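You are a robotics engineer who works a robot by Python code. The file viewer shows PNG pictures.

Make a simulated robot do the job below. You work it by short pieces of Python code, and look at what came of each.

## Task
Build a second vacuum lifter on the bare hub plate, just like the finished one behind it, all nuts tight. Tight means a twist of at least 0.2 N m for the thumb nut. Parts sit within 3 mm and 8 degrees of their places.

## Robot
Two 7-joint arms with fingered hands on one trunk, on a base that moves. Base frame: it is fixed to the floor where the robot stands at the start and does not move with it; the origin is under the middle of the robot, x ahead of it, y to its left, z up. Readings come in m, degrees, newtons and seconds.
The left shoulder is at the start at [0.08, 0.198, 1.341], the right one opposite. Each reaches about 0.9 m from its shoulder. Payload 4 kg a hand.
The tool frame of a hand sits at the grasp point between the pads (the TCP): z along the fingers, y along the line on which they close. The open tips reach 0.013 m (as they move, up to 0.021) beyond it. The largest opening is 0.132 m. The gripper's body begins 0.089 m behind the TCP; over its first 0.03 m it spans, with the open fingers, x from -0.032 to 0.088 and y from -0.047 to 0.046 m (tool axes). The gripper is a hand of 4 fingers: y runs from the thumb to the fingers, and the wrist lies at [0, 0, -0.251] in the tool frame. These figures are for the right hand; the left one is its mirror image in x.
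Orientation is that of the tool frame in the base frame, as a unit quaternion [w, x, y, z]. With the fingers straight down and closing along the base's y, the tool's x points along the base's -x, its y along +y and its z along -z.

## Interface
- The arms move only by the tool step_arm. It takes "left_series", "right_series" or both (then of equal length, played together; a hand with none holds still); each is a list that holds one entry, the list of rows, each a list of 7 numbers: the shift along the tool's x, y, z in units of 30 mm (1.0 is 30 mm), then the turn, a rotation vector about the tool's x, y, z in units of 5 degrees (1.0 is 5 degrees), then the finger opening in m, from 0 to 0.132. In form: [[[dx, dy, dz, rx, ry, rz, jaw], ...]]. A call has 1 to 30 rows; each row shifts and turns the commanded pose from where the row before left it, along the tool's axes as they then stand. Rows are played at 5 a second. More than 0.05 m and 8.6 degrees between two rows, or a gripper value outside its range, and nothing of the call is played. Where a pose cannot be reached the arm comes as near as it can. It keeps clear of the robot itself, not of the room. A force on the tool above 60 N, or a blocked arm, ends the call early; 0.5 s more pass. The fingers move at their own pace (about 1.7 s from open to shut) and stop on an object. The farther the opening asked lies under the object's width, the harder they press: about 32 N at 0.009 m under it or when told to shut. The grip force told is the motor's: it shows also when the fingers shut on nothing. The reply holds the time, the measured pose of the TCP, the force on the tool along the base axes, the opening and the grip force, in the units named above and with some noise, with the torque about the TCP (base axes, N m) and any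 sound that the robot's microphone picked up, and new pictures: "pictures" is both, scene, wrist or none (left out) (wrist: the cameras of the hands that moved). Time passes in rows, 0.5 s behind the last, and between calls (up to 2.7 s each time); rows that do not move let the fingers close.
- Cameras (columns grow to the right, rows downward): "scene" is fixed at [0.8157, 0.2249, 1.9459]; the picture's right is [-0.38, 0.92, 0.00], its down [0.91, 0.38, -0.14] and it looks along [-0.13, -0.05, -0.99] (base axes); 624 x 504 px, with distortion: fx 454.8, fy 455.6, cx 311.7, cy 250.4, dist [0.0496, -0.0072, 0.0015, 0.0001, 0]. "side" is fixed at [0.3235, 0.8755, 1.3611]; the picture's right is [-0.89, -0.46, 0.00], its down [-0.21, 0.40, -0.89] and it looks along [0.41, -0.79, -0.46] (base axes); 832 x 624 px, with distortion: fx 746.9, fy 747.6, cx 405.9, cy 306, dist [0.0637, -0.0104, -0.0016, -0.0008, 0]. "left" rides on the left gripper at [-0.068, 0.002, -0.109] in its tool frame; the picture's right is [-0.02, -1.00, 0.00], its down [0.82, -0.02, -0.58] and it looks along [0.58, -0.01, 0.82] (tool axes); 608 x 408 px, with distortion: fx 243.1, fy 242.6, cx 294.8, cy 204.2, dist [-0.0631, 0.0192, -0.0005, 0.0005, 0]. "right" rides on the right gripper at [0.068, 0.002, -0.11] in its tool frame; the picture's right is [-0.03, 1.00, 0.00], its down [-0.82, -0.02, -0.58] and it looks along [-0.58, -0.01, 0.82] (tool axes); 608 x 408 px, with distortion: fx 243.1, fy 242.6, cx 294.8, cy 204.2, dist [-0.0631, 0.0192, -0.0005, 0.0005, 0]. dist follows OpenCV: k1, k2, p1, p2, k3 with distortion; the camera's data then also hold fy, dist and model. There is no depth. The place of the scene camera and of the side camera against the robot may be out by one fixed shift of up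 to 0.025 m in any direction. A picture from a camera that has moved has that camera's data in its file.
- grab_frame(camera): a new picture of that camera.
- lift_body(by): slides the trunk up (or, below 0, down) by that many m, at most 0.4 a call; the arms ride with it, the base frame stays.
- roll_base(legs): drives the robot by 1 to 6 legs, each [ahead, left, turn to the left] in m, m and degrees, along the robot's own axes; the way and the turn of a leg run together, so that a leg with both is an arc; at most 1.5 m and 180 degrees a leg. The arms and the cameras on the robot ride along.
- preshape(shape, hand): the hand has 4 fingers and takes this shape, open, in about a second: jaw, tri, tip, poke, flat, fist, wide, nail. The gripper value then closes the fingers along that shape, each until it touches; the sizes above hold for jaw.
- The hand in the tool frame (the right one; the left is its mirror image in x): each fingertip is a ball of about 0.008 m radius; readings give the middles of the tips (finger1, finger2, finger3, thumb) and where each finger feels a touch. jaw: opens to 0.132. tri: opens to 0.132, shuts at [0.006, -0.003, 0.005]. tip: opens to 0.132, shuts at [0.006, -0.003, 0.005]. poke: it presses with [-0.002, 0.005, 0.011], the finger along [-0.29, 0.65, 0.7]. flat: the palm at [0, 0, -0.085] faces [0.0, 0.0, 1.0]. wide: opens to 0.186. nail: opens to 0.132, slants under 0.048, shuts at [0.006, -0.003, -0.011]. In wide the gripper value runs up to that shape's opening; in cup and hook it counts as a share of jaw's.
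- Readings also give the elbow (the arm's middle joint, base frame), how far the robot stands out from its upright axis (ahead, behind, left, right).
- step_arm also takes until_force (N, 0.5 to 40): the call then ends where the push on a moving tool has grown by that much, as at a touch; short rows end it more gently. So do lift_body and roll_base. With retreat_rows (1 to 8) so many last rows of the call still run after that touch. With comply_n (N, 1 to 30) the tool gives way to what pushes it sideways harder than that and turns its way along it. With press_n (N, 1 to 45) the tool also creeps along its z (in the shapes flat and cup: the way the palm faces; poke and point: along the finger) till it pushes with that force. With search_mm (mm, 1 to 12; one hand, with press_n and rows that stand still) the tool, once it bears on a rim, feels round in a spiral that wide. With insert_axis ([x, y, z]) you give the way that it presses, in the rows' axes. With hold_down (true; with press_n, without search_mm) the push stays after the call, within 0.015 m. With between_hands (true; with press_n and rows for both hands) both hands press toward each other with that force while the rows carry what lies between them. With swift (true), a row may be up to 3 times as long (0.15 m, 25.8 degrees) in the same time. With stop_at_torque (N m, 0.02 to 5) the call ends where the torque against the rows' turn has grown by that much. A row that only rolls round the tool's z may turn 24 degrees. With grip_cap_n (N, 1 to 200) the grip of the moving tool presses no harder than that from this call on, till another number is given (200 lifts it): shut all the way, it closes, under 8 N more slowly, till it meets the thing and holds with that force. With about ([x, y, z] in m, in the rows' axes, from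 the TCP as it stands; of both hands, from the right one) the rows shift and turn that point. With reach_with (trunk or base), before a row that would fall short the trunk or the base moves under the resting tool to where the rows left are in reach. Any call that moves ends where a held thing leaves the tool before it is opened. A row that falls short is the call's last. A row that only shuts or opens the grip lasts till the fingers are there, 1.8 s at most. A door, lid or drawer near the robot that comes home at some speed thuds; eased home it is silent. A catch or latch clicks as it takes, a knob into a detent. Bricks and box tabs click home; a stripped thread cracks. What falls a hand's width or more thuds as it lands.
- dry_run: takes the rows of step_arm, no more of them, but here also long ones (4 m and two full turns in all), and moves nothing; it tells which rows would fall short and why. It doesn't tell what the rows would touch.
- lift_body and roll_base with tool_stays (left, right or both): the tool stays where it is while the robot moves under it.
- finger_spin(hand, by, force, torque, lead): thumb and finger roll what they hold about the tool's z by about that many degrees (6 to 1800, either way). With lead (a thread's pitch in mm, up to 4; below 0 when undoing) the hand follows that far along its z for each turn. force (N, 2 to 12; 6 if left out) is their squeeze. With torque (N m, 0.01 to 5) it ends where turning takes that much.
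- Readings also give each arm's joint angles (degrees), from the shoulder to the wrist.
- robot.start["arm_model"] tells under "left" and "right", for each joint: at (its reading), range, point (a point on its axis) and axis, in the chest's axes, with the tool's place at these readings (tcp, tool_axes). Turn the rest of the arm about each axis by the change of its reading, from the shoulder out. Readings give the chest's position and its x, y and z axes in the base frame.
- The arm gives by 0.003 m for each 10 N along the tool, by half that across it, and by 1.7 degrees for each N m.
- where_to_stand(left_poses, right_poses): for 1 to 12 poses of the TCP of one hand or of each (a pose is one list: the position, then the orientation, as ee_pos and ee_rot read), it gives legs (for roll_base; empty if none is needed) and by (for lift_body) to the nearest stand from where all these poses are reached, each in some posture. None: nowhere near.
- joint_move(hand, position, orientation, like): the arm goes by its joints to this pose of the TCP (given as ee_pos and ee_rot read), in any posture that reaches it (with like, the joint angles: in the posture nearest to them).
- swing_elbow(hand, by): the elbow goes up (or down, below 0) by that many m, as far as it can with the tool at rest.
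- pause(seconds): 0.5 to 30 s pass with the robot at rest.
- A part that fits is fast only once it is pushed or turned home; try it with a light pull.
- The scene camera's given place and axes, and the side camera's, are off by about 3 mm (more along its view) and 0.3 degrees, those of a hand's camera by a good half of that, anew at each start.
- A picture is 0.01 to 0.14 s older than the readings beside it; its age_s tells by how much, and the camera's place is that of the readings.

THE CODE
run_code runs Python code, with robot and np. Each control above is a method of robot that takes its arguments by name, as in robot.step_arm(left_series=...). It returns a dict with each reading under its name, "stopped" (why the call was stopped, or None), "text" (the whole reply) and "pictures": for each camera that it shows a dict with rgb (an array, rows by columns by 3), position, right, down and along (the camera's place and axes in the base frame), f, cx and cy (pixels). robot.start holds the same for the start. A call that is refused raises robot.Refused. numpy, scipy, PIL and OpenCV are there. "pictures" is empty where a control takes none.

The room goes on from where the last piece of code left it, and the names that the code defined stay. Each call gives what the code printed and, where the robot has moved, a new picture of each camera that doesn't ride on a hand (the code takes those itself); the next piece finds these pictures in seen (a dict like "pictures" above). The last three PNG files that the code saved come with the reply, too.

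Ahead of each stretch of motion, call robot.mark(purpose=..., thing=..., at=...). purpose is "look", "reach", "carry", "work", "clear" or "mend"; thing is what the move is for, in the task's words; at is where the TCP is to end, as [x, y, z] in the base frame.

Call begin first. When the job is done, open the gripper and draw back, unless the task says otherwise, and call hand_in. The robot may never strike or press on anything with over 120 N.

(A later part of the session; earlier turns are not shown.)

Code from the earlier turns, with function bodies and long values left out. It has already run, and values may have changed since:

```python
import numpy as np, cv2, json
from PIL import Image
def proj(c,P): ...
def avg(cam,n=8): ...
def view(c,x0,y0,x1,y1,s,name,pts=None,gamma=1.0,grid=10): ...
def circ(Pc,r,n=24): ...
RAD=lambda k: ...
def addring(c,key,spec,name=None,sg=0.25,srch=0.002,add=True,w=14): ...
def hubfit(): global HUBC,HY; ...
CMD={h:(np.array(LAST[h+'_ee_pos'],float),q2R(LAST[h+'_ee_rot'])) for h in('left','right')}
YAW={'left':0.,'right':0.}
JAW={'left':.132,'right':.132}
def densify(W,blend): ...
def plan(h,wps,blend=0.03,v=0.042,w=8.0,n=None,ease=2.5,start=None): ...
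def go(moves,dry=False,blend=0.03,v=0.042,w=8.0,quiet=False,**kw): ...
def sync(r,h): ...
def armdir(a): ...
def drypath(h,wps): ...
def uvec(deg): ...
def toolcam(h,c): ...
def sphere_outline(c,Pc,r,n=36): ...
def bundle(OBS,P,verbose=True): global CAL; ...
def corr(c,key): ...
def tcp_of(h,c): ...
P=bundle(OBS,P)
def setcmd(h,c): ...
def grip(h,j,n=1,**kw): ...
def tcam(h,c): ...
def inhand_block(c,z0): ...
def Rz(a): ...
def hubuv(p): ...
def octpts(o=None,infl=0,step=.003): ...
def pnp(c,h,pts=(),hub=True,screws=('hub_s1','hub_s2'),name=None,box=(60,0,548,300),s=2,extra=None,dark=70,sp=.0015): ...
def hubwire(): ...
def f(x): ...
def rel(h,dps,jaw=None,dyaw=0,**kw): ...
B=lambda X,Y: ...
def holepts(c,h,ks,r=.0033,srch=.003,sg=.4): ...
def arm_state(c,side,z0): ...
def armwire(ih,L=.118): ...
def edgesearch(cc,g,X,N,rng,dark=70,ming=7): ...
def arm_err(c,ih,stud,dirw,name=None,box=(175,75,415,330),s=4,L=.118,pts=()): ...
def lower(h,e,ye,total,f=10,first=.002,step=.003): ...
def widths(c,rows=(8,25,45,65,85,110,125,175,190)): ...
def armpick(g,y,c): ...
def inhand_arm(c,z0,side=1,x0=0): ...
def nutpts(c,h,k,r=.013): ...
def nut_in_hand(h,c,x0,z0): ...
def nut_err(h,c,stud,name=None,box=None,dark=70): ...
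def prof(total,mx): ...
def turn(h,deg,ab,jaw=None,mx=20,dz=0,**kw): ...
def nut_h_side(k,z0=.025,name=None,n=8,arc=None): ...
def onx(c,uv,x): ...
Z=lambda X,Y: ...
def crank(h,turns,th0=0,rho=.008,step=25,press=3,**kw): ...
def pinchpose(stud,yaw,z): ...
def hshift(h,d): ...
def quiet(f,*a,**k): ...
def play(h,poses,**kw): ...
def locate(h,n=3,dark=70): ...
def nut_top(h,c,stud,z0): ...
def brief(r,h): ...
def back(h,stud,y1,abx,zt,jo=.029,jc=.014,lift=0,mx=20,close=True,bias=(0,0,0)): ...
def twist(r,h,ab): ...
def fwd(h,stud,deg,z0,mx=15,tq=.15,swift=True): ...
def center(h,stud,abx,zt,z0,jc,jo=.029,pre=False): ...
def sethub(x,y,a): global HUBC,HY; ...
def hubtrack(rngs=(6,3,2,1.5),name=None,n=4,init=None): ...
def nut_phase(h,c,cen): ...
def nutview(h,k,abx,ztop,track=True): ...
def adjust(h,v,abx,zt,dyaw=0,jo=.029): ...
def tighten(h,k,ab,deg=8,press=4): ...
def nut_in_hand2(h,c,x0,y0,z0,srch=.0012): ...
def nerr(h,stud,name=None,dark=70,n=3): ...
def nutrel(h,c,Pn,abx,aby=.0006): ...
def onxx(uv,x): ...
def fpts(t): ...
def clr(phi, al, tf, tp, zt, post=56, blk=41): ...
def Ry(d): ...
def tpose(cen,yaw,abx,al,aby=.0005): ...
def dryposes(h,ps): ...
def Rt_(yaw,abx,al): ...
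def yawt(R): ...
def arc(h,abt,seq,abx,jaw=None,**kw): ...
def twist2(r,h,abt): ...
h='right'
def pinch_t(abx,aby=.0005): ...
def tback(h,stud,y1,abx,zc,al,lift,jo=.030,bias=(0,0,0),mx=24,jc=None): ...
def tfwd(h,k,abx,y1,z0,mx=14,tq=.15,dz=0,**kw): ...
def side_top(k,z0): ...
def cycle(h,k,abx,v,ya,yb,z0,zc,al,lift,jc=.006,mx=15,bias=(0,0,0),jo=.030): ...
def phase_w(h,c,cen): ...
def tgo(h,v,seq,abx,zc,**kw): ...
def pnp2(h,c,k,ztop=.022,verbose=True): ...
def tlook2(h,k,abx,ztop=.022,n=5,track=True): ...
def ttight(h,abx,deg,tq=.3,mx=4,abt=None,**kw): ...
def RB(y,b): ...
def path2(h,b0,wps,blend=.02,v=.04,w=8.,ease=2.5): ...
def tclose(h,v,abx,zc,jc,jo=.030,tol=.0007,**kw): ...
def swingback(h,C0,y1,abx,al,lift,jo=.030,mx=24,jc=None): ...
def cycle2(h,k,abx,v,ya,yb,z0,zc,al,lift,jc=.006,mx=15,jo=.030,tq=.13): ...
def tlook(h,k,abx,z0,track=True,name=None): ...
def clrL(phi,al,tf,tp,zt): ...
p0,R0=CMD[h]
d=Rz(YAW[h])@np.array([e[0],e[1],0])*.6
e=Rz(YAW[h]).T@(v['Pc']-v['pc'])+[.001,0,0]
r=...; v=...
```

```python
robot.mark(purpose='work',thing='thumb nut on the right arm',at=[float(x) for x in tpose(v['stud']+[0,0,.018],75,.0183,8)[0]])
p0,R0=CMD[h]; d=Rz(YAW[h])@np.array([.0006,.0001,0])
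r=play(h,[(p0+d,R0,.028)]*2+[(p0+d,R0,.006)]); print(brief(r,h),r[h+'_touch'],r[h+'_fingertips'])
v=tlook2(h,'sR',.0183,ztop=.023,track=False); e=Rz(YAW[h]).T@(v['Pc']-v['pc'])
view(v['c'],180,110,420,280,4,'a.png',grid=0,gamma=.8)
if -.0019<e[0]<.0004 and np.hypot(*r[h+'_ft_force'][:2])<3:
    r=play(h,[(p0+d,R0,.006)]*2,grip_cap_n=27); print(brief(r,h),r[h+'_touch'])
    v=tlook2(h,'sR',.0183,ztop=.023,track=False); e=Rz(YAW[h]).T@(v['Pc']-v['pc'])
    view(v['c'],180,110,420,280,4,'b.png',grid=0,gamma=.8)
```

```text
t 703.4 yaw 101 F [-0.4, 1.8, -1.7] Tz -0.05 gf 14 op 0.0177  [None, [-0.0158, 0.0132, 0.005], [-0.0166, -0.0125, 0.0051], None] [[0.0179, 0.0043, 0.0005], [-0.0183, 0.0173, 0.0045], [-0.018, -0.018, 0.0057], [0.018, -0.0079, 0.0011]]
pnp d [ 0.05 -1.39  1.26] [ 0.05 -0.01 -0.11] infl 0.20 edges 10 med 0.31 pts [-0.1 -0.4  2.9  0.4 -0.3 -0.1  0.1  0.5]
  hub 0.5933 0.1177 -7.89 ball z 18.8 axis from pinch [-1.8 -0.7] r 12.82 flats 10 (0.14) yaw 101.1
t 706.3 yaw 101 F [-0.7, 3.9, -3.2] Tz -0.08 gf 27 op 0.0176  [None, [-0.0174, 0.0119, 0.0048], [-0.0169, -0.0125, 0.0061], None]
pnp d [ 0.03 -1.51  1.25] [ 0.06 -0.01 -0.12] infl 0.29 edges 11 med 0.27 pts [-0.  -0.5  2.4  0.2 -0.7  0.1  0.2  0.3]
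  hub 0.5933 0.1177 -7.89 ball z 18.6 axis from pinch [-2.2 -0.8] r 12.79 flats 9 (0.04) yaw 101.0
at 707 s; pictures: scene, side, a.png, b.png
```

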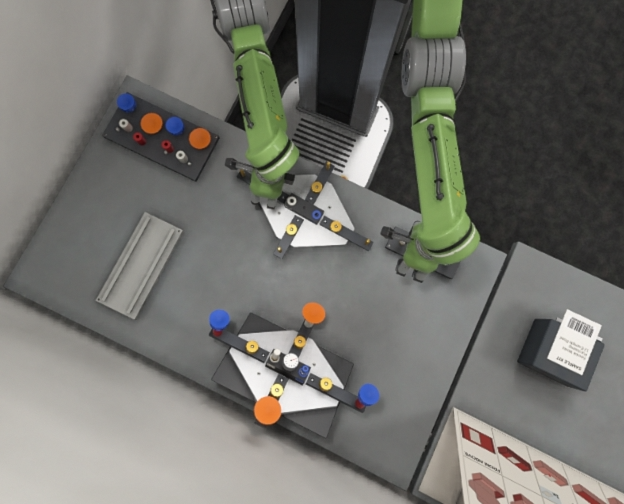

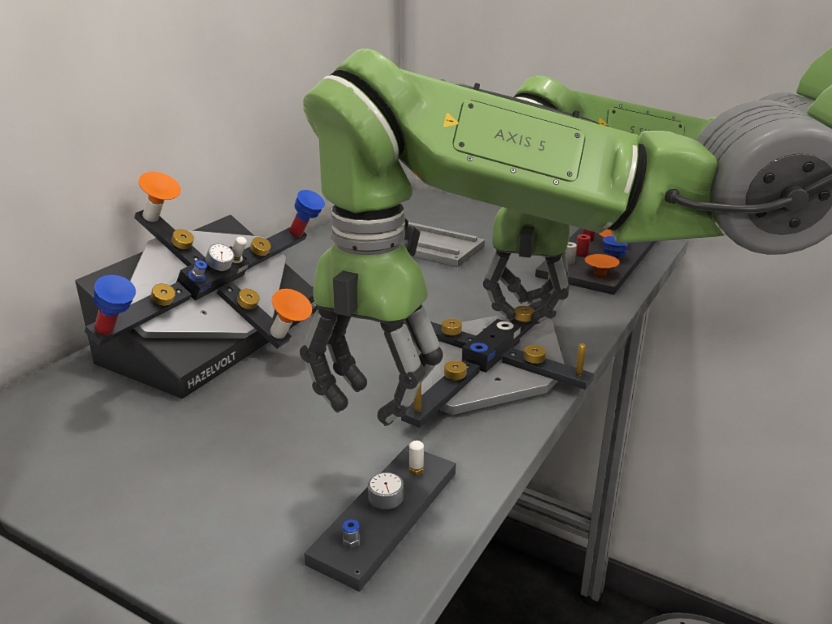

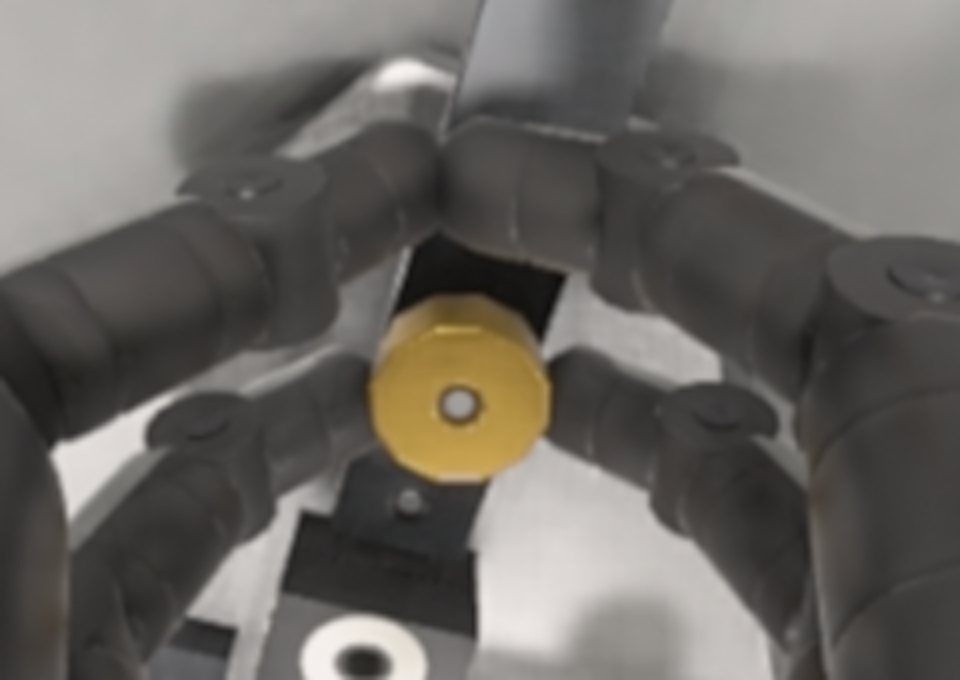

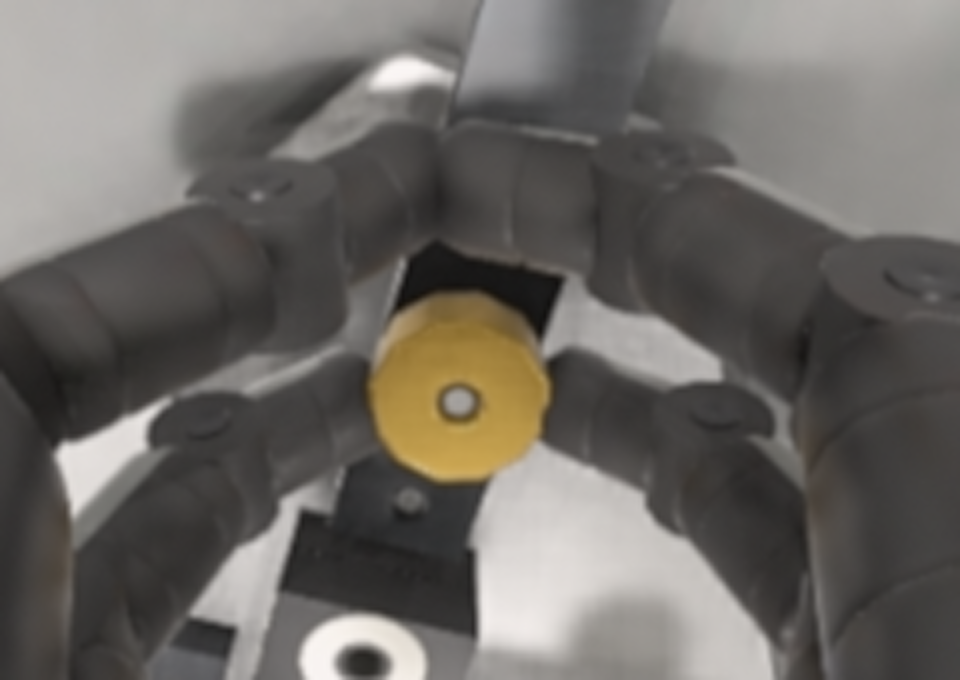

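```python
p0,R0=CMD[h]; d=Rz(YAW[h])@np.array([-.0008,-.0002,-.0004])
r=play(h,[(p0+d,R0,.006)]*2); print(brief(r,h),r[h+'_touch'],r.get(h+'_mean force'))
v=tlook2(h,'sR',.0183,ztop=.023,track=False); e=Rz(YAW[h]).T@(v['Pc']-v['pc'])
view(v['c'],180,110,420,280,4,'a.png',grid=0,gamma=.8)
if np.hypot(*e[:2])<.002 and np.hypot(*r[h+'_ft_force'][:2])<3.2:
    abt=pinch_t(.0183+e[0]*.5,.0005+e[1]*.5)
    r,tw=ttight(h,.0183,14,tq=.3,abt=abt)
    for i in range(3):
        if r['stopped'] or tw>.30 or np.hypot(*r[h+'_ft_force'][:2])>4.5: break
        r,tw=ttight(h,.0183,6,tq=.2,abt=abt)
    v=tlook2(h,'sR',.0183,ztop=.023); view(v['c'],180,110,420,280,4,'b.png',grid=0,gamma=.8)
```

```text
t 709.0 yaw 101 F [-1.4, 7.2, -1.3] Tz 0.00 gf 27 op 0.0175  [None, [-0.017, 0.0122, 0.0041], [-0.0168, -0.0123, 0.0047], None] None
pnp d [ 0.03 -1.59  1.43] [ 0.05 -0.01 -0.11] infl 0.35 edges 11 med 0.31 pts [ 0.  -0.6  2.9  0.6 -0.8 -0.   0.3  0.2]
  hub 0.5933 0.1177 -7.89 ball z 18.6 axis from pinch [-2.  -0.7] r 12.78 flats 8 (0.04) yaw 101.1
at 709 s; pictures: scene, side, a.png
```

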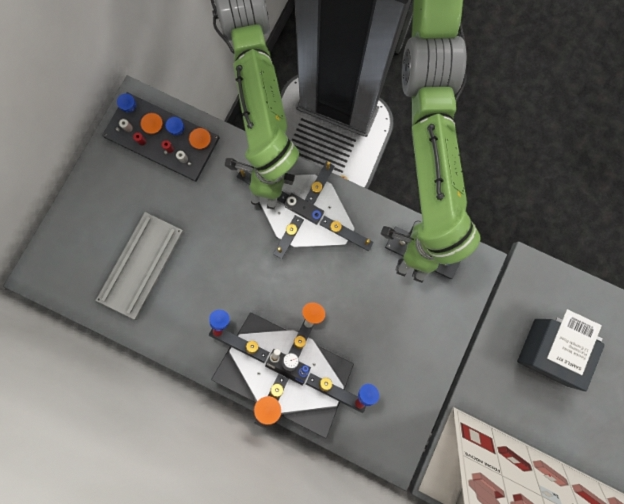

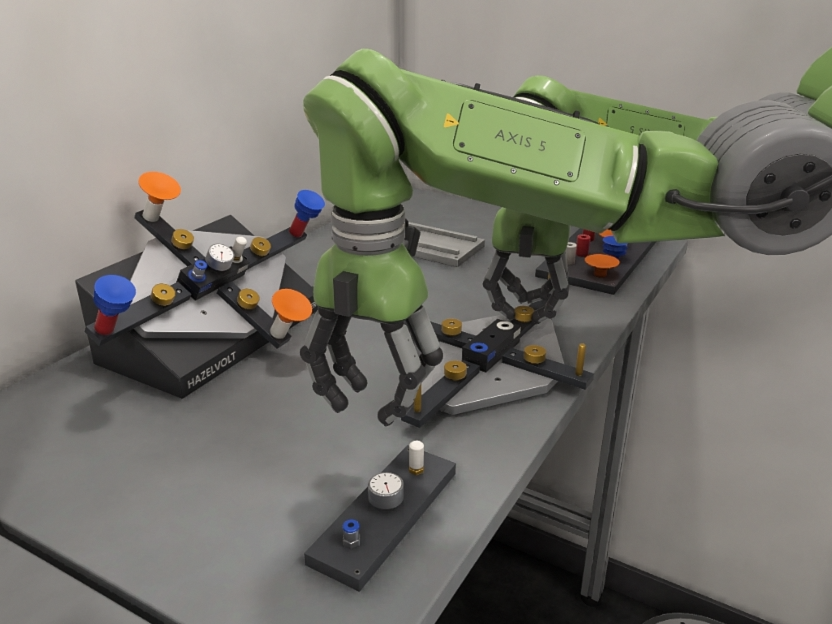

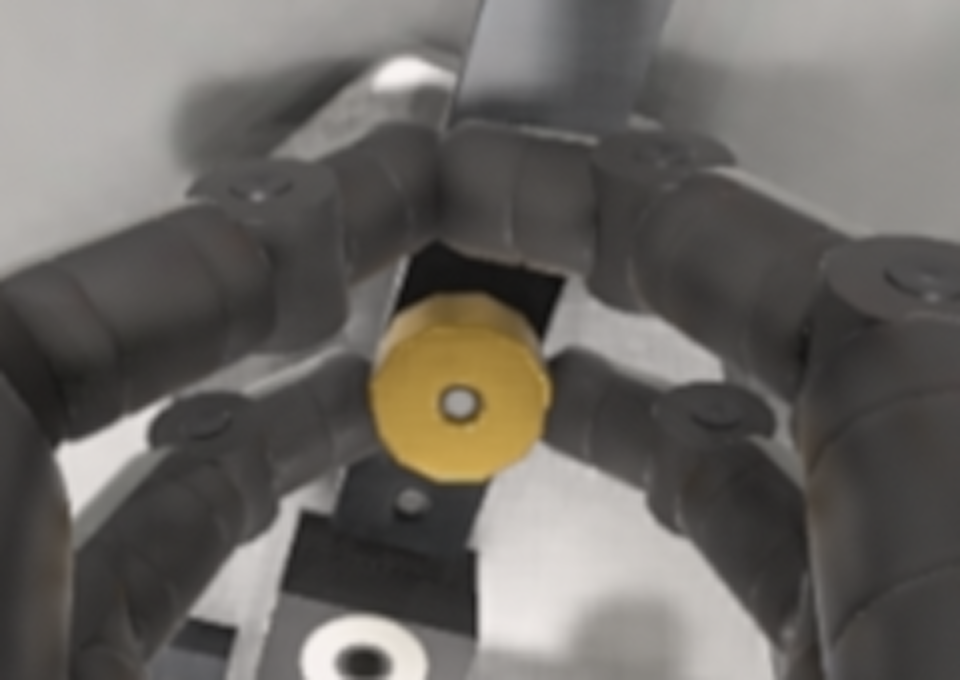

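```python
p0,R0=CMD[h]; d=Rz(YAW[h])@np.array([.0014,.0001,0])
r=play(h,[(p0+d,R0,.006)]*2); print(brief(r,h),r[h+'_touch'])
v=tlook2(h,'sR',.0183,ztop=.023); e=Rz(YAW[h]).T@(v['Pc']-v['pc'])
if np.hypot(*e[:2])<.003 and np.hypot(*r[h+'_ft_force'][:2])<3.2:
    abt=pinch_t(.0183+e[0]*.9,.0005+e[1]*.9)
    r,tw=ttight(h,.0183,12,tq=.3,abt=abt)
    for i in range(3):
        if r['stopped'] or tw>.30 or np.hypot(*r[h+'_ft_force'][:2])>5: break
        r,tw=ttight(h,.0183,6,tq=.2,abt=abt)
    v=tlook2(h,'sR',.0183,ztop=.023)
view(v['c'],180,110,420,280,4,'b.png',grid=0,gamma=.8)
```

```text
t 711.7 yaw 101 F [-1.0, 4.8, -2.7] Tz -0.04 gf 27 op 0.0175  [None, [-0.0169, 0.013, 0.0041], [-0.0172, -0.0123, 0.0059], None]
pnp d [ 0.05 -1.58  1.35] [ 0.07 -0.02 -0.11] infl 0.29 edges 9 med 0.32 pts [-0.1 -0.7  3.3  0.4 -0.2  0.1 -0.1  0.2]
  hub 0.5933 0.1177 -7.87 ball z 18.5 axis from pinch [-2.2 -0.6] r 12.80 flats 8 (0.07) yaw 101.0
at 713 s; pictures: scene, side, b.png
```

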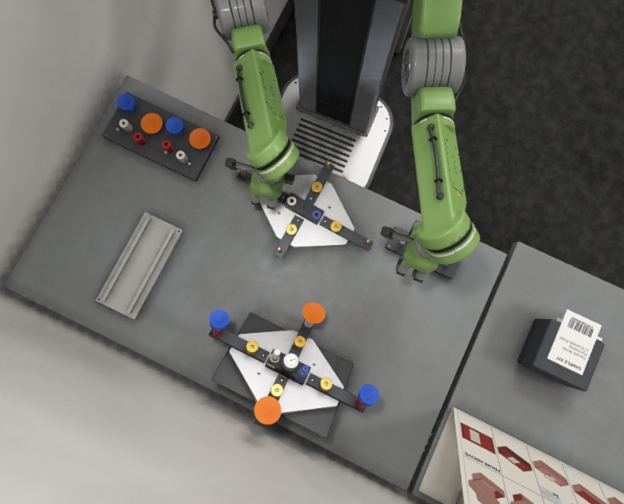

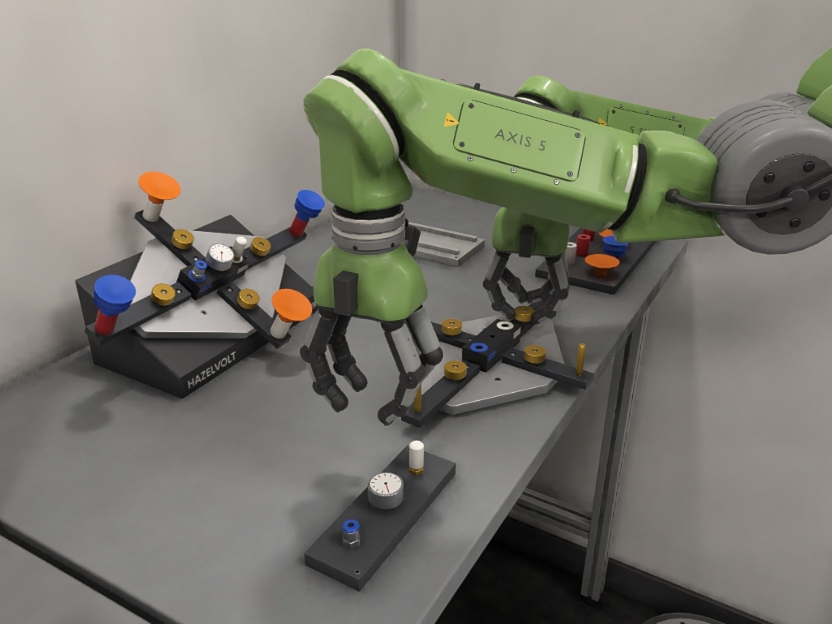

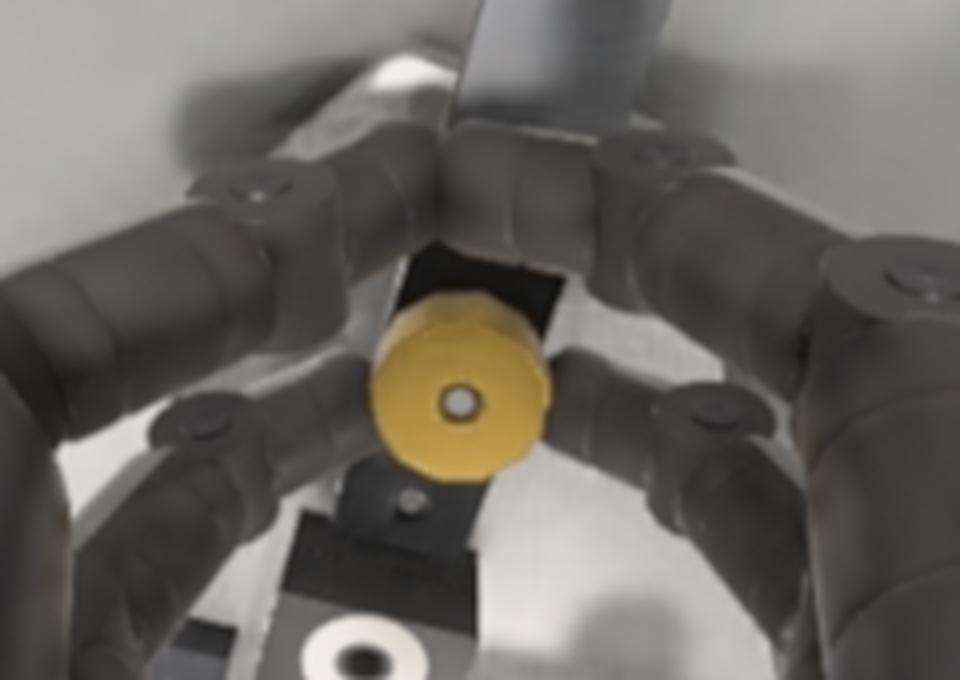

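```python
p0,R0=CMD[h]; d=Rz(YAW[h])@np.array([.0012,.0002,0])
r=play(h,[(p0+d,R0,.006)]); print(brief(r,h),r[h+'_touch'])
abt=pinch_t(.0183-.002,.0005-.0006)
if np.hypot(*r[h+'_ft_force'][:2])<4.5:
    r,tw=ttight(h,.0183,12,tq=.35,abt=abt)
    for i in range(3):
        if r['stopped'] or tw>.30 or np.hypot(*r[h+'_ft_force'][:2])>5.5: break
        r,tw=ttight(h,.0183,6,tq=.2,abt=abt)
v=tlook2(h,'sR',.0183,ztop=.023)
view(v['c'],180,110,420,280,4,'b.png',grid=0,gamma=.8)
```

```text
t 715.4 yaw 101 F [-0.6, -0.1, -1.2] Tz -0.08 gf 27 op 0.0175  [None, [-0.0177, 0.0117, 0.0038], [-0.0179, -0.0132, 0.007], None]
t 716.3 yaw 90 F [1.6, 6.9, -3.8] Tz 0.15 gf 27 op 0.0175  twist 0.17 [None, [-0.017, 0.0113, 0.0036], [-0.0165, -0.011, 0.0043], None]
pnp d [ 0.03 -0.94  0.82] [0.12 0.07 0.02] infl 0.03 edges 18 med 0.27 pts [-0.2 -0.4  2.7 -0.  -0.7 -0.1 -0.4  0.1]
  hub 0.5933 0.1177 -7.84 ball z 18.4 axis from pinch [-5.3 -0.7] r 12.73 flats 11 (0.13) yaw 89.4
at 718 s; pictures: scene, side, b.png
```

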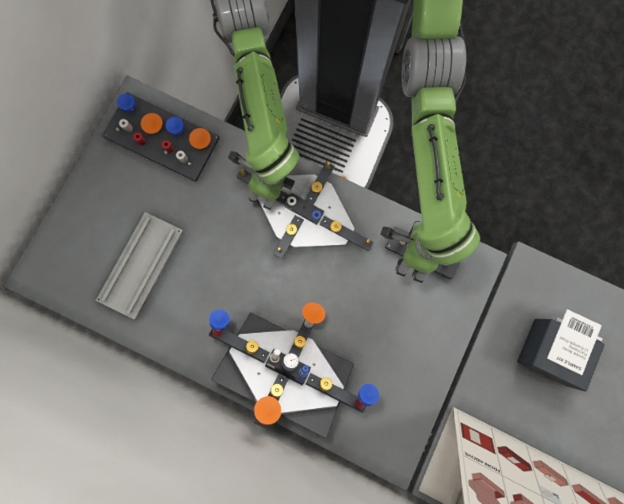

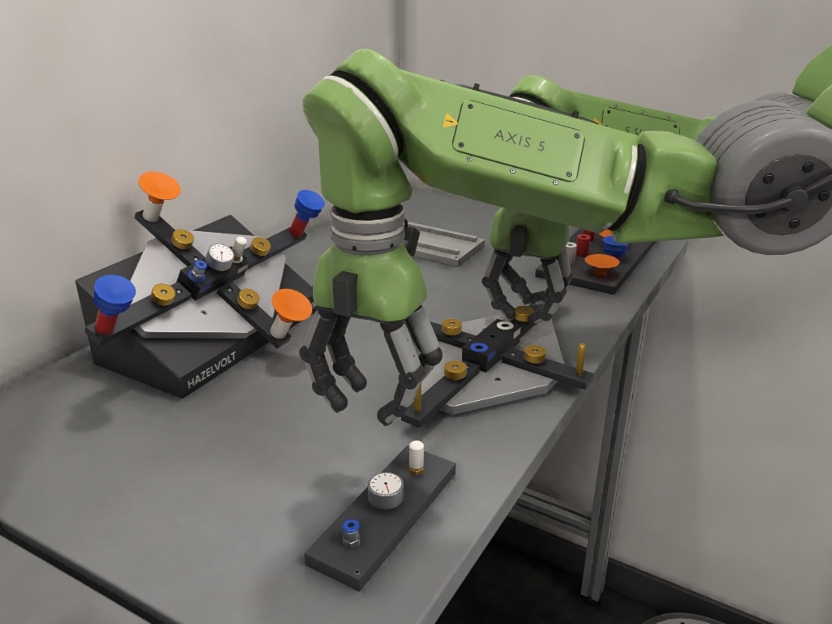

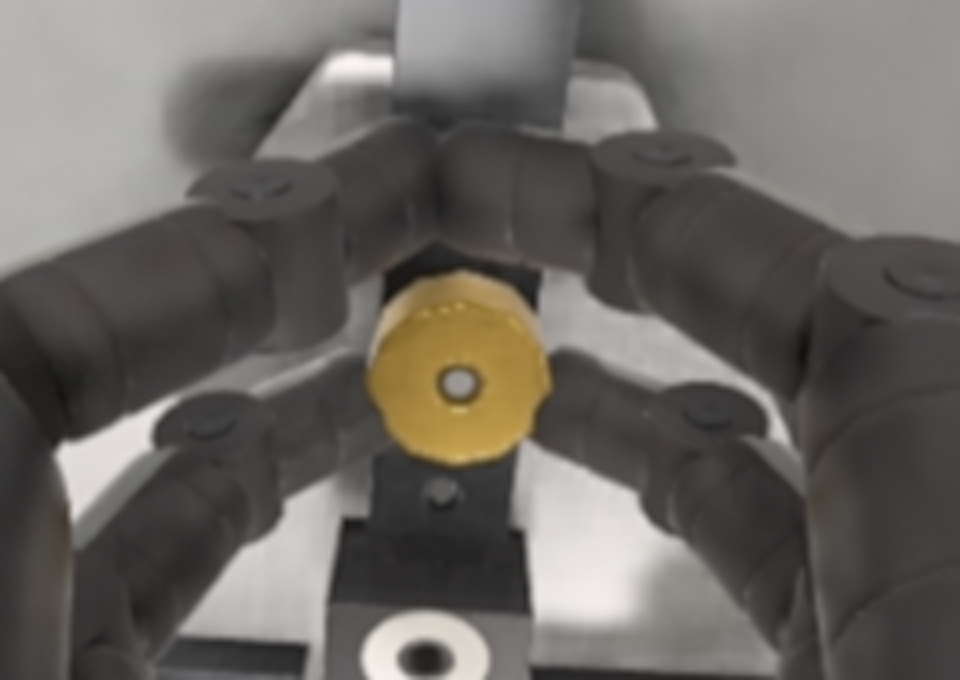

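```python
robot.mark(purpose='mend',thing='thumb nut on the right arm',at=[float(x) for x in tpose(v['stud']+[0,0,.022],11,.0183,0)[0]])
r=robot.step_arm(right_series=[[[0,0,0,0,0,0,.031]]]); JAW[h]=.031; print(brief(r,h))
v=tlook2(h,'sR',.0183,ztop=.0235); y0=YAW[h]; yt=v['ph']%30; yt=yt if yt>3 else yt+30; print(y0,yt)
v['stud']=v['Pc']-[0,0,.0235]
r=tgo(h,v,[(y0-5,8,.001,.031,.7),(y0-20,6,.002,.031,1),(y0-40,4,.002,.031,1),(y0-60,2,.002,.031,1),(yt+5,.5,.001,.031,1),(yt,0,0,.031,1)],.0183,.0222,swift=True)
v=tlook(h,'sR',.0183,.0235,name='a.png'); v=tlook2(h,'sR',.0183,ztop=.0235,track=False)
```

```text
t 719.1 yaw 89 F [0.2, 0.2, -0.2] Tz -0.03 gf 0 op 0.0319 
pnp d [-0.05 -1.19  0.49] [ 0.12 -0.02 -0.05] infl -0.02 edges 29 med 0.20 pts [-0.4 -0.1  1.9 -0.3 -2.1  0.2 -0.7 -0.7]
  hub 0.5933 0.1177 -7.89 ball z 18.4 axis from pinch [-4.6 -1.3] r 12.73 flats 10 (0.14) yaw 89.3
89.11014621113115 10.229129948347111
tgo t 720.7 yaw 10 F [0.1, -0.9, 0.0] Tz 0.00 gf 0 op 0.0319 
  hub 0.5933 0.1177 -7.86 | ball z 22.2 nut top 24.0 | axis from pinch: hub [-1.  1.] outer [-0.6  1.5] hole [-0.3  1.5](q4.6)
pnp d [ 1.23 -1.92  1.79] [ 0.05 -0.    0.45] infl 0.04 edges 102 med 0.08 pts [-1.  -1.9  1.1 -1.9 -2.4 -1.3]
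  hub 0.5933 0.1177 -7.86 ball z 22.6 axis from pinch [-0.3  1.5] r 12.72 flats 9 (0.14) yaw 10.3
at 721 s; pictures: scene, side, a.png
```

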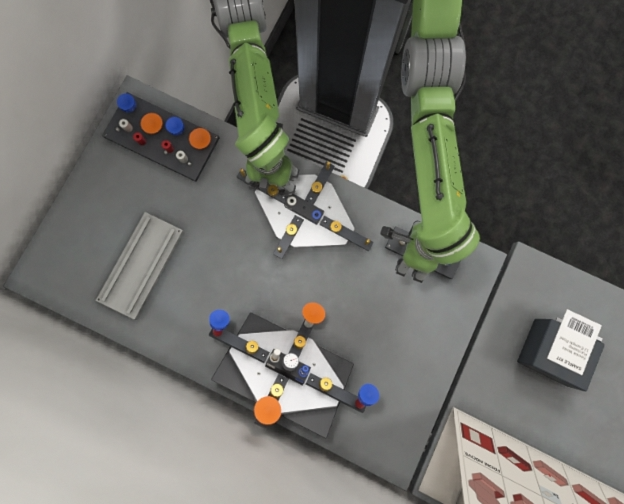

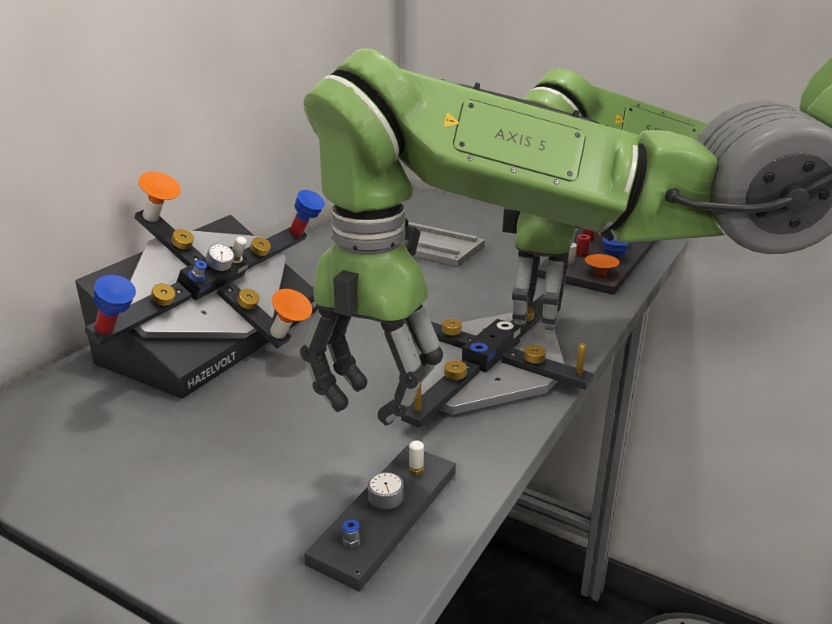

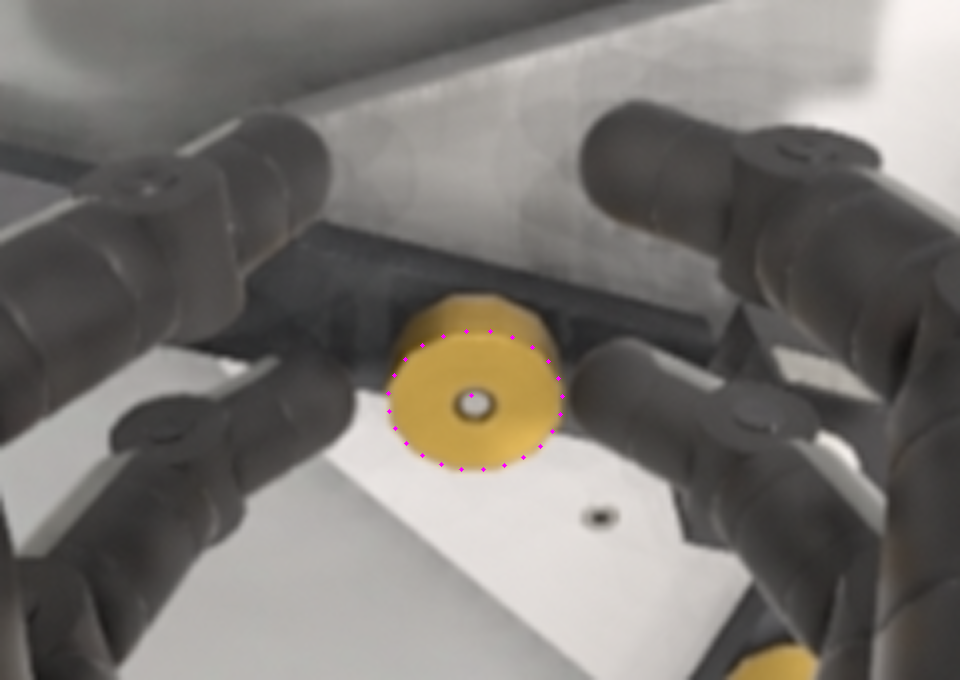

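```python
robot.mark(purpose='work',thing='thumb nut on the right arm',at=[float(x) for x in tpose(v['stud']+[0,0,.021],-15,.0183,0)[0]])
p0,R0=CMD[h]; d=Rz(YAW[h])@np.array([-.0002,.001,0])+[0,0,-.0008]
r=play(h,[(p0+d,R0,.031)]*2+[(p0+d,R0,.006)],grip_cap_n=14); print(brief(r,h),r[h+'_touch'],r[h+'_fingertips'])
v=tlook2(h,'sR',.0183,ztop=.0235,track=False); e=Rz(YAW[h]).T@(v['Pc']-v['pc'])
if abs(e[0])<.0011 and np.hypot(*r[h+'_ft_force'][:2])<3:
    r=play(h,[(p0+d,R0,.006)]*2,grip_cap_n=200); print(brief(r,h),r[h+'_touch'])
    v=tlook2(h,'sR',.0183,ztop=.0235,track=False); e=Rz(YAW[h]).T@(v['Pc']-v['pc'])
view(v['c'],180,110,420,280,4,'b.png',grid=0,gamma=.8)
```

```text
t 726.2 yaw 10 F [0.8, 0.7, -2.6] Tz 0.01 gf 14 op 0.0207  [None, [-0.0175, 0.0143, 0.0045], [-0.0185, -0.0118, 0.005], None] [[0.0183, 0.0024, -0.0014], [-0.0175, 0.0186, 0.0051], [-0.0184, -0.0167, 0.0055], [0.0174, -0.0093, -0.0002]]
pnp d [-0.4   0.14  1.03] [0.01 0.1  0.02] infl -0.00 edges 104 med 0.12 pts [-1.2 -0.7  1.2 -2.1 -2.3 -1.1]
  hub 0.5933 0.1177 -7.86 ball z 21.1 axis from pinch [-0.2  0.4] r 12.57 flats 9 (0.05) yaw 10.0
t 728.9 yaw 10 F [6.8, 1.6, -4.0] Tz -0.02 gf 32 op 0.0190  [None, [-0.0171, 0.0135, 0.0044], [-0.017, -0.0117, 0.0041], None]
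pnp d [-0.11  0.16  2.11] [ 0.01  0.09 -0.01] infl -0.01 edges 105 med 0.10 pts [-1.8 -0.3  6.2 14.   0.8 -1.8 -2.2 -1.3]
  hub 0.5933 0.1177 -7.86 ball z 21.0 axis from pinch [-2.9  0.4] r 12.57 flats 10 (0.03) yaw 10.1
at 729 s; pictures: scene, side, b.png
```

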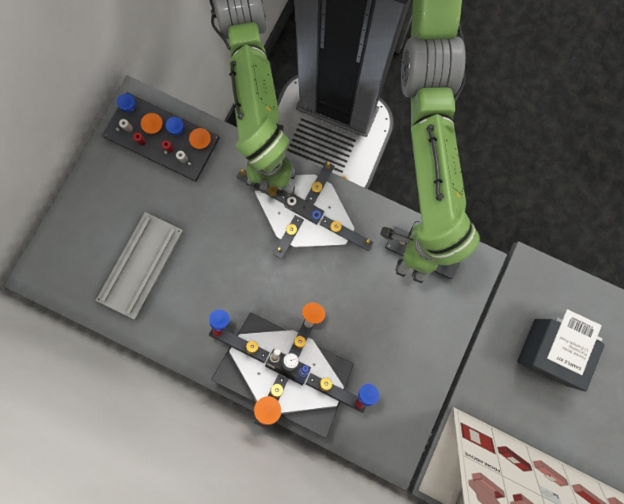

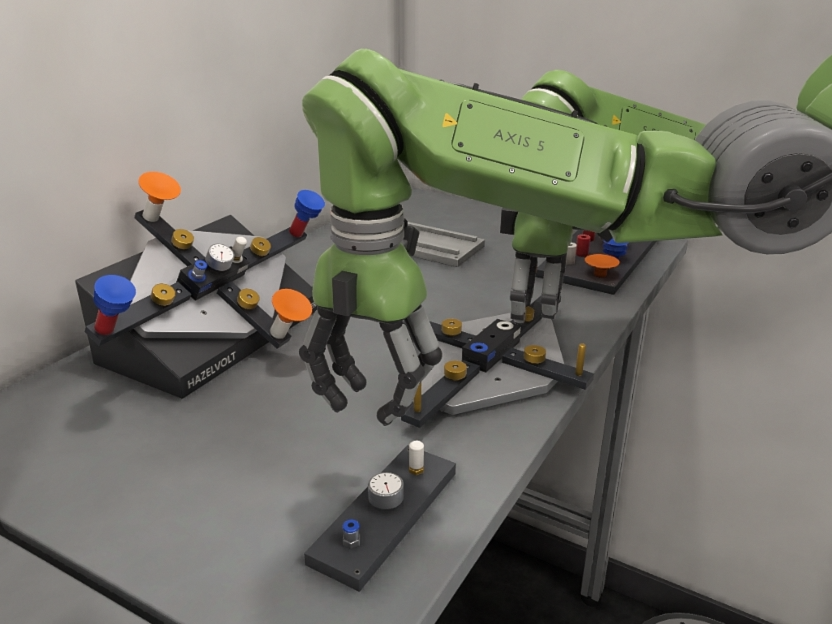

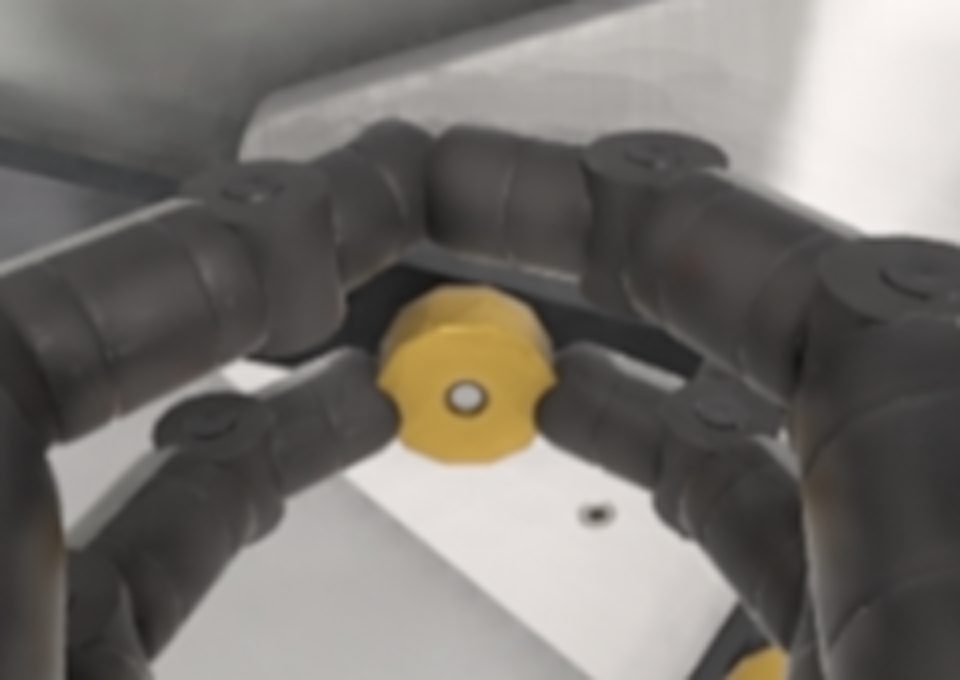

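```python
robot.mark(purpose='mend',thing='thumb nut on the right arm',at=[float(x) for x in tpose(v['stud']+[0,0,.019],78,.0183,8)[0]])
r=robot.step_arm(right_series=[[[0,0,0,0,0,0,.031]]]); JAW[h]=.031; print(brief(r,h))
v=tlook2(h,'sR',.0183,ztop=.0235); y0=YAW[h]
v['stud']=v['Pc']-[0,0,.0235]
r=tgo(h,v,[(y0+6,1,.004,.031,1),(y0+24,4,.004,.031,1),(y0+44,7,.004,.031,1),(70,8,.002,.031,1),(77,8,.0003,.030,1),(78,8,0,.030,1)],.0183,.0195,swift=True)
v=tlook2(h,'sR',.0183,ztop=.023)
view(v['c'],180,110,420,280,4,'b.png',grid=0,gamma=.8)
```

```text
t 730.8 yaw 10 F [-0.4, 0.5, 0.1] Tz -0.02 gf 0 op 0.0317 
pnp d [ 0.18 -1.2   1.43] [0.07 0.02 0.  ] infl 0.02 edges 104 med 0.09 pts [-1.1 -1.8  1.2 -2.  -2.3 -1.3]
  hub 0.5933 0.1177 -7.85 ball z 21.5 axis from pinch [-1.5  0.4] r 12.73 flats 9 (0.14) yaw 10.0
tgo t 732.3 yaw 78 F [-0.1, -0.3, 0.0] Tz -0.02 gf 0 op 0.0300 
pnp d [-1.03 -2.67  0.24] [ 0.08 -0.02 -0.08] infl -0.07 edges 14 med 0.14 pts [-0.3 -0.8  2.3 -0.2 -0.7  0.4  1.3  1.6 -0.5 -0.2]
  hub 0.5933 0.1177 -7.90 ball z 19.4 axis from pinch [ 1.5 -2. ] r 12.82 flats 8 (0.11) yaw 77.6
at 732 s; pictures: scene, side, b.png
```

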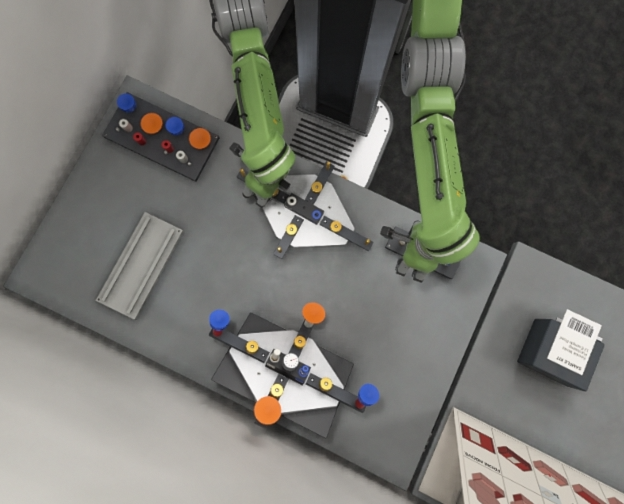

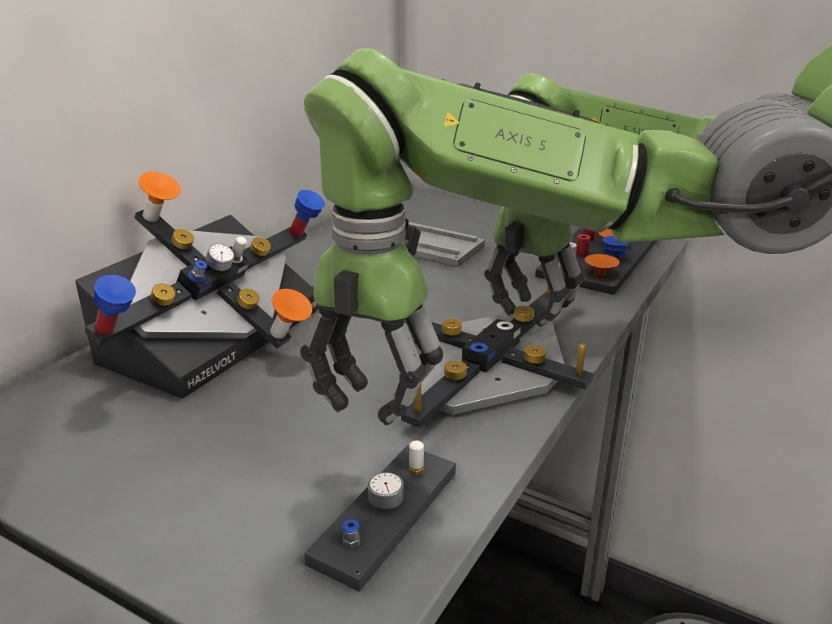

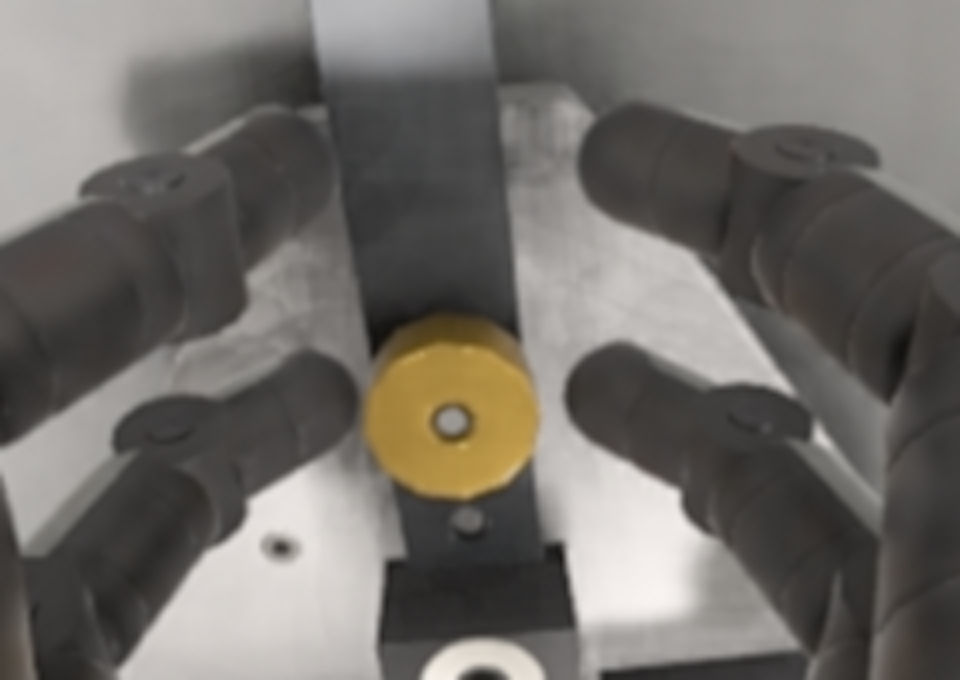

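```python
robot.mark(purpose='work',thing='thumb nut on the right arm',at=[float(x) for x in tpose(v['stud']+[0,0,.0185],55,.0183,8)[0]])
e=Rz(YAW[h]).T@(v['Pc']-v['pc']); p0,R0=CMD[h]; d=Rz(YAW[h])@np.array([e[0]*.7,e[1]*.7,0])
r=play(h,[(p0+d,R0,.030)]*2+[(p0+d,R0,.006)],grip_cap_n=14); print(brief(r,h),r[h+'_touch'],r[h+'_fingertips'])
v=tlook2(h,'sR',.0183,ztop=.023,track=False); e=Rz(YAW[h]).T@(v['Pc']-v['pc'])
if abs(e[0])<.0013 and np.hypot(*r[h+'_ft_force'][:2])<3:
    r=play(h,[(p0+d,R0,.006)]*2,grip_cap_n=200); print(brief(r,h),r[h+'_touch'],r[h+'_fingertips'])
    v=tlook2(h,'sR',.0183,ztop=.023,track=False); e=Rz(YAW[h]).T@(v['Pc']-v['pc'])
    if abs(e[0])<.0015 and np.hypot(*r[h+'_ft_force'][:2])<4:
        abt=pinch_t(.0183+e[0]*.5,.0005+e[1]*.5)
        r,tw=ttight(h,.0183,14,tq=.3,abt=abt)
        for i in range(3):
            if r['stopped'] or tw>.30 or np.hypot(*r[h+'_ft_force'][:2])>4.5: break
            r,tw=ttight(h,.0183,5,tq=.2,abt=abt)
        v=tlook2(h,'sR',.0183,ztop=.023)
view(v['c'],180,110,420,280,4,'b.png',grid=0,gamma=.8)
```

```text
t 737.8 yaw 78 F [-0.8, -0.6, -3.8] Tz 0.03 gf 14 op 0.0179  [None, [-0.0183, 0.0124, 0.0054], [-0.0181, -0.0126, 0.0045], None] [[0.0177, 0.0051, 0.0003], [-0.0178, 0.017, 0.0051], [-0.018, -0.0168, 0.0041], [0.0178, -0.0069, 0.0013]]
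pnp d [-0.18 -0.25  1.04] [ 0.12 -0.02 -0.12] infl -0.10 edges 13 med 0.12 pts [-0.3 -0.8  2.5 -0.2 -1.1  0.4  2.   1.7 -0.5 -0.2]
  hub 0.5933 0.1177 -7.90 ball z 19.2 axis from pinch [ 0.5 -0.1] r 12.74 flats 9 (0.09) yaw 77.5
t 740.0 yaw 78 F [-0.7, 0.2, -3.8] Tz 0.01 gf 32 op 0.0171  [None, [-0.0181, 0.012, 0.0035], [-0.0174, -0.012, 0.0047], None] [[0.0185, 0.004, -0.0009], [-0.0178, 0.0165, 0.0041], [-0.0183, -0.0158, 0.0043], [0.0177, -0.0062, -0.0003]]
pnp d [-0.06 -0.27  0.93] [ 0.15  0.   -0.09] infl -0.04 edges 12 med 0.17 pts [-0.4 -0.8  2.7 -0.1 -0.8  0.2  1.8  1.1 -0.5  0.2]
  hub 0.5933 0.1177 -7.90 ball z 18.9 axis from pinch [0.6 0.1] r 12.72 flats 7 (0.10) yaw 77.5
t 743.6 yaw 64 F [2.0, -0.6, -1.9] Tz 0.20 gf 32 op 0.0172  twist 0.24 [None, [-0.0196, 0.0122, 0.0032], [-0.0174, -0.0114, 0.0042], None]
t 744.4 yaw 59 F [-1.1, -1.5, -3.6] Tz 0.27 gf 32 op 0.0172  twist 0.27 [None, [-0.0189, 0.0122, 0.0042], [-0.0179, -0.0115, 0.0041], None]
t 745.0 yaw 54 F [-0.7, -0.2, -3.4] Tz 0.32 gf 32 op 0.0172  twist 0.31 [None, [-0.0192, 0.0129, 0.0051], [-0.0181, -0.012, 0.0051], None]
pnp d [-0.14  0.03  0.35] [ 0.1  -0.01  0.07] infl 0.23 edges 25 med 0.06 pts [-0.2 -1.   2.4 -0.5 -1.3  1.2  2.1  0.9]
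  hub 0.5933 0.1177 -7.86 ball z 19.2 axis from pinch [ 0.8 -0. ] r 12.75 flats 21 (0.04) yaw 54.6
at 746 s; pictures: scene, side, b.png
```

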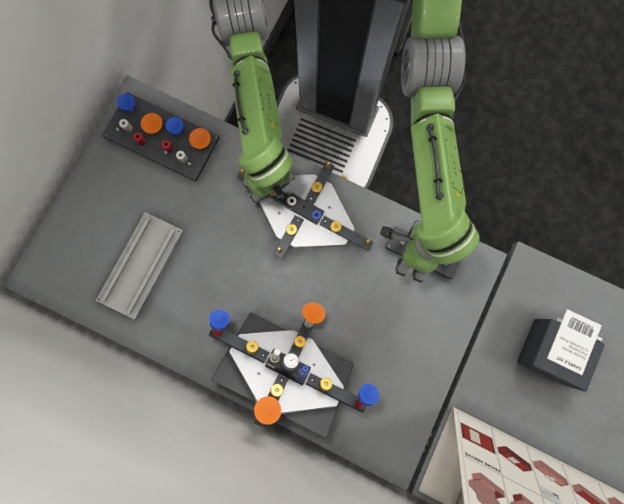

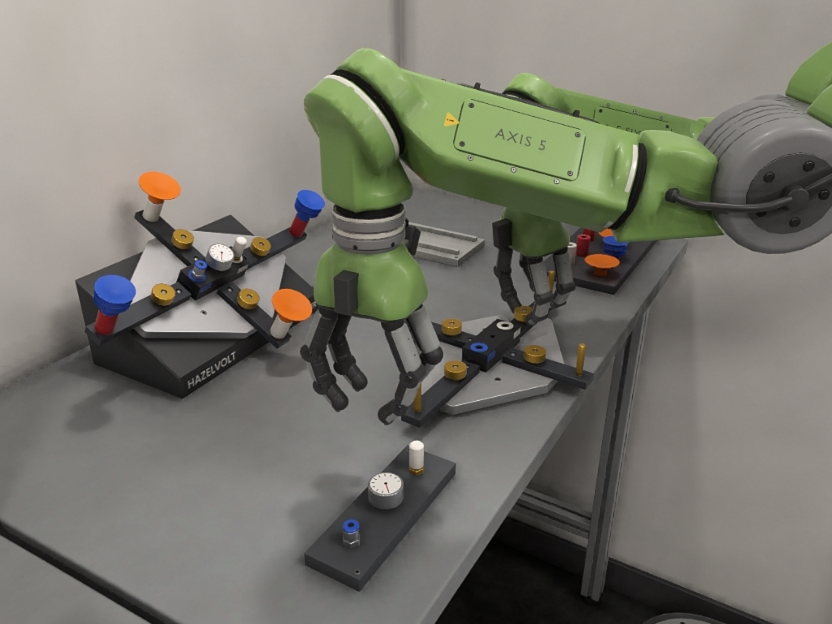

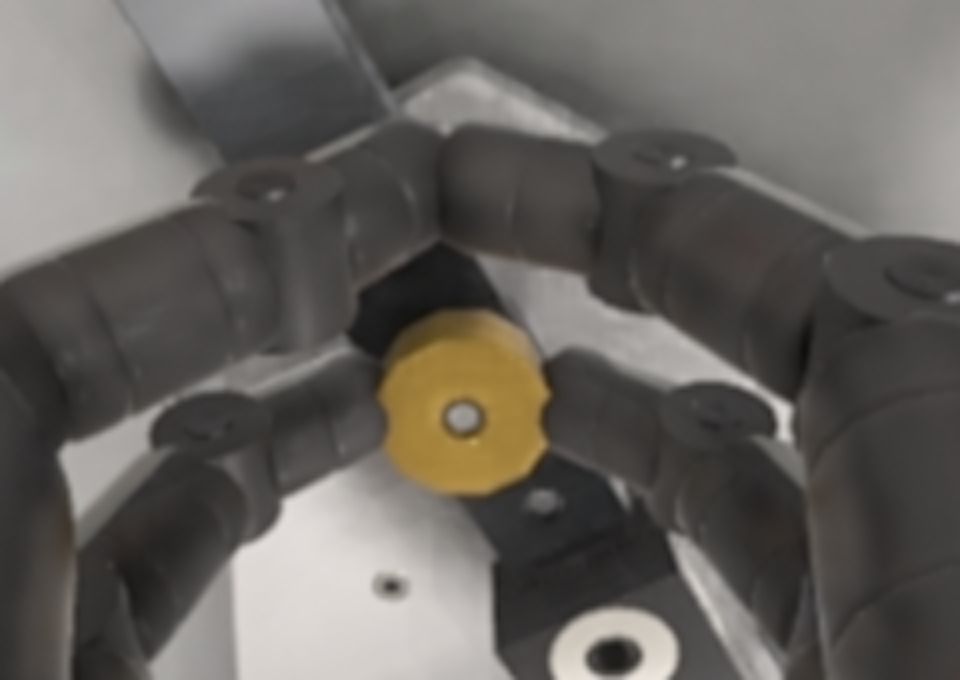

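```python
sd=avg('side',8); sc=avg('scene',8); cl=avg('left',6)
a=view(sd,320,430,460,560,6,None,grid=0,gamma=.8); b=view(sd,175,220,275,300,8,None,grid=0,gamma=.8)
H=max(a.shape[0],b.shape[0]); pad=lambda x:np.pad(x,((0,H-x.shape[0]),(0,0),(0,0)))
Image.fromarray(np.hstack([pad(a),pad(b)])).save('a.png')
view(cl,0,0,608,408,2,'b.png',pts=proj(corr(cl,'left'),[P['sil'],P['gauge'],P['fit']]),grid=50,gamma=.8)
view(sc,260,335,325,390,14,'c.png',grid=0,gamma=.8)
```

```text
at 750 s; pictures: a.png, b.png, c.png
```

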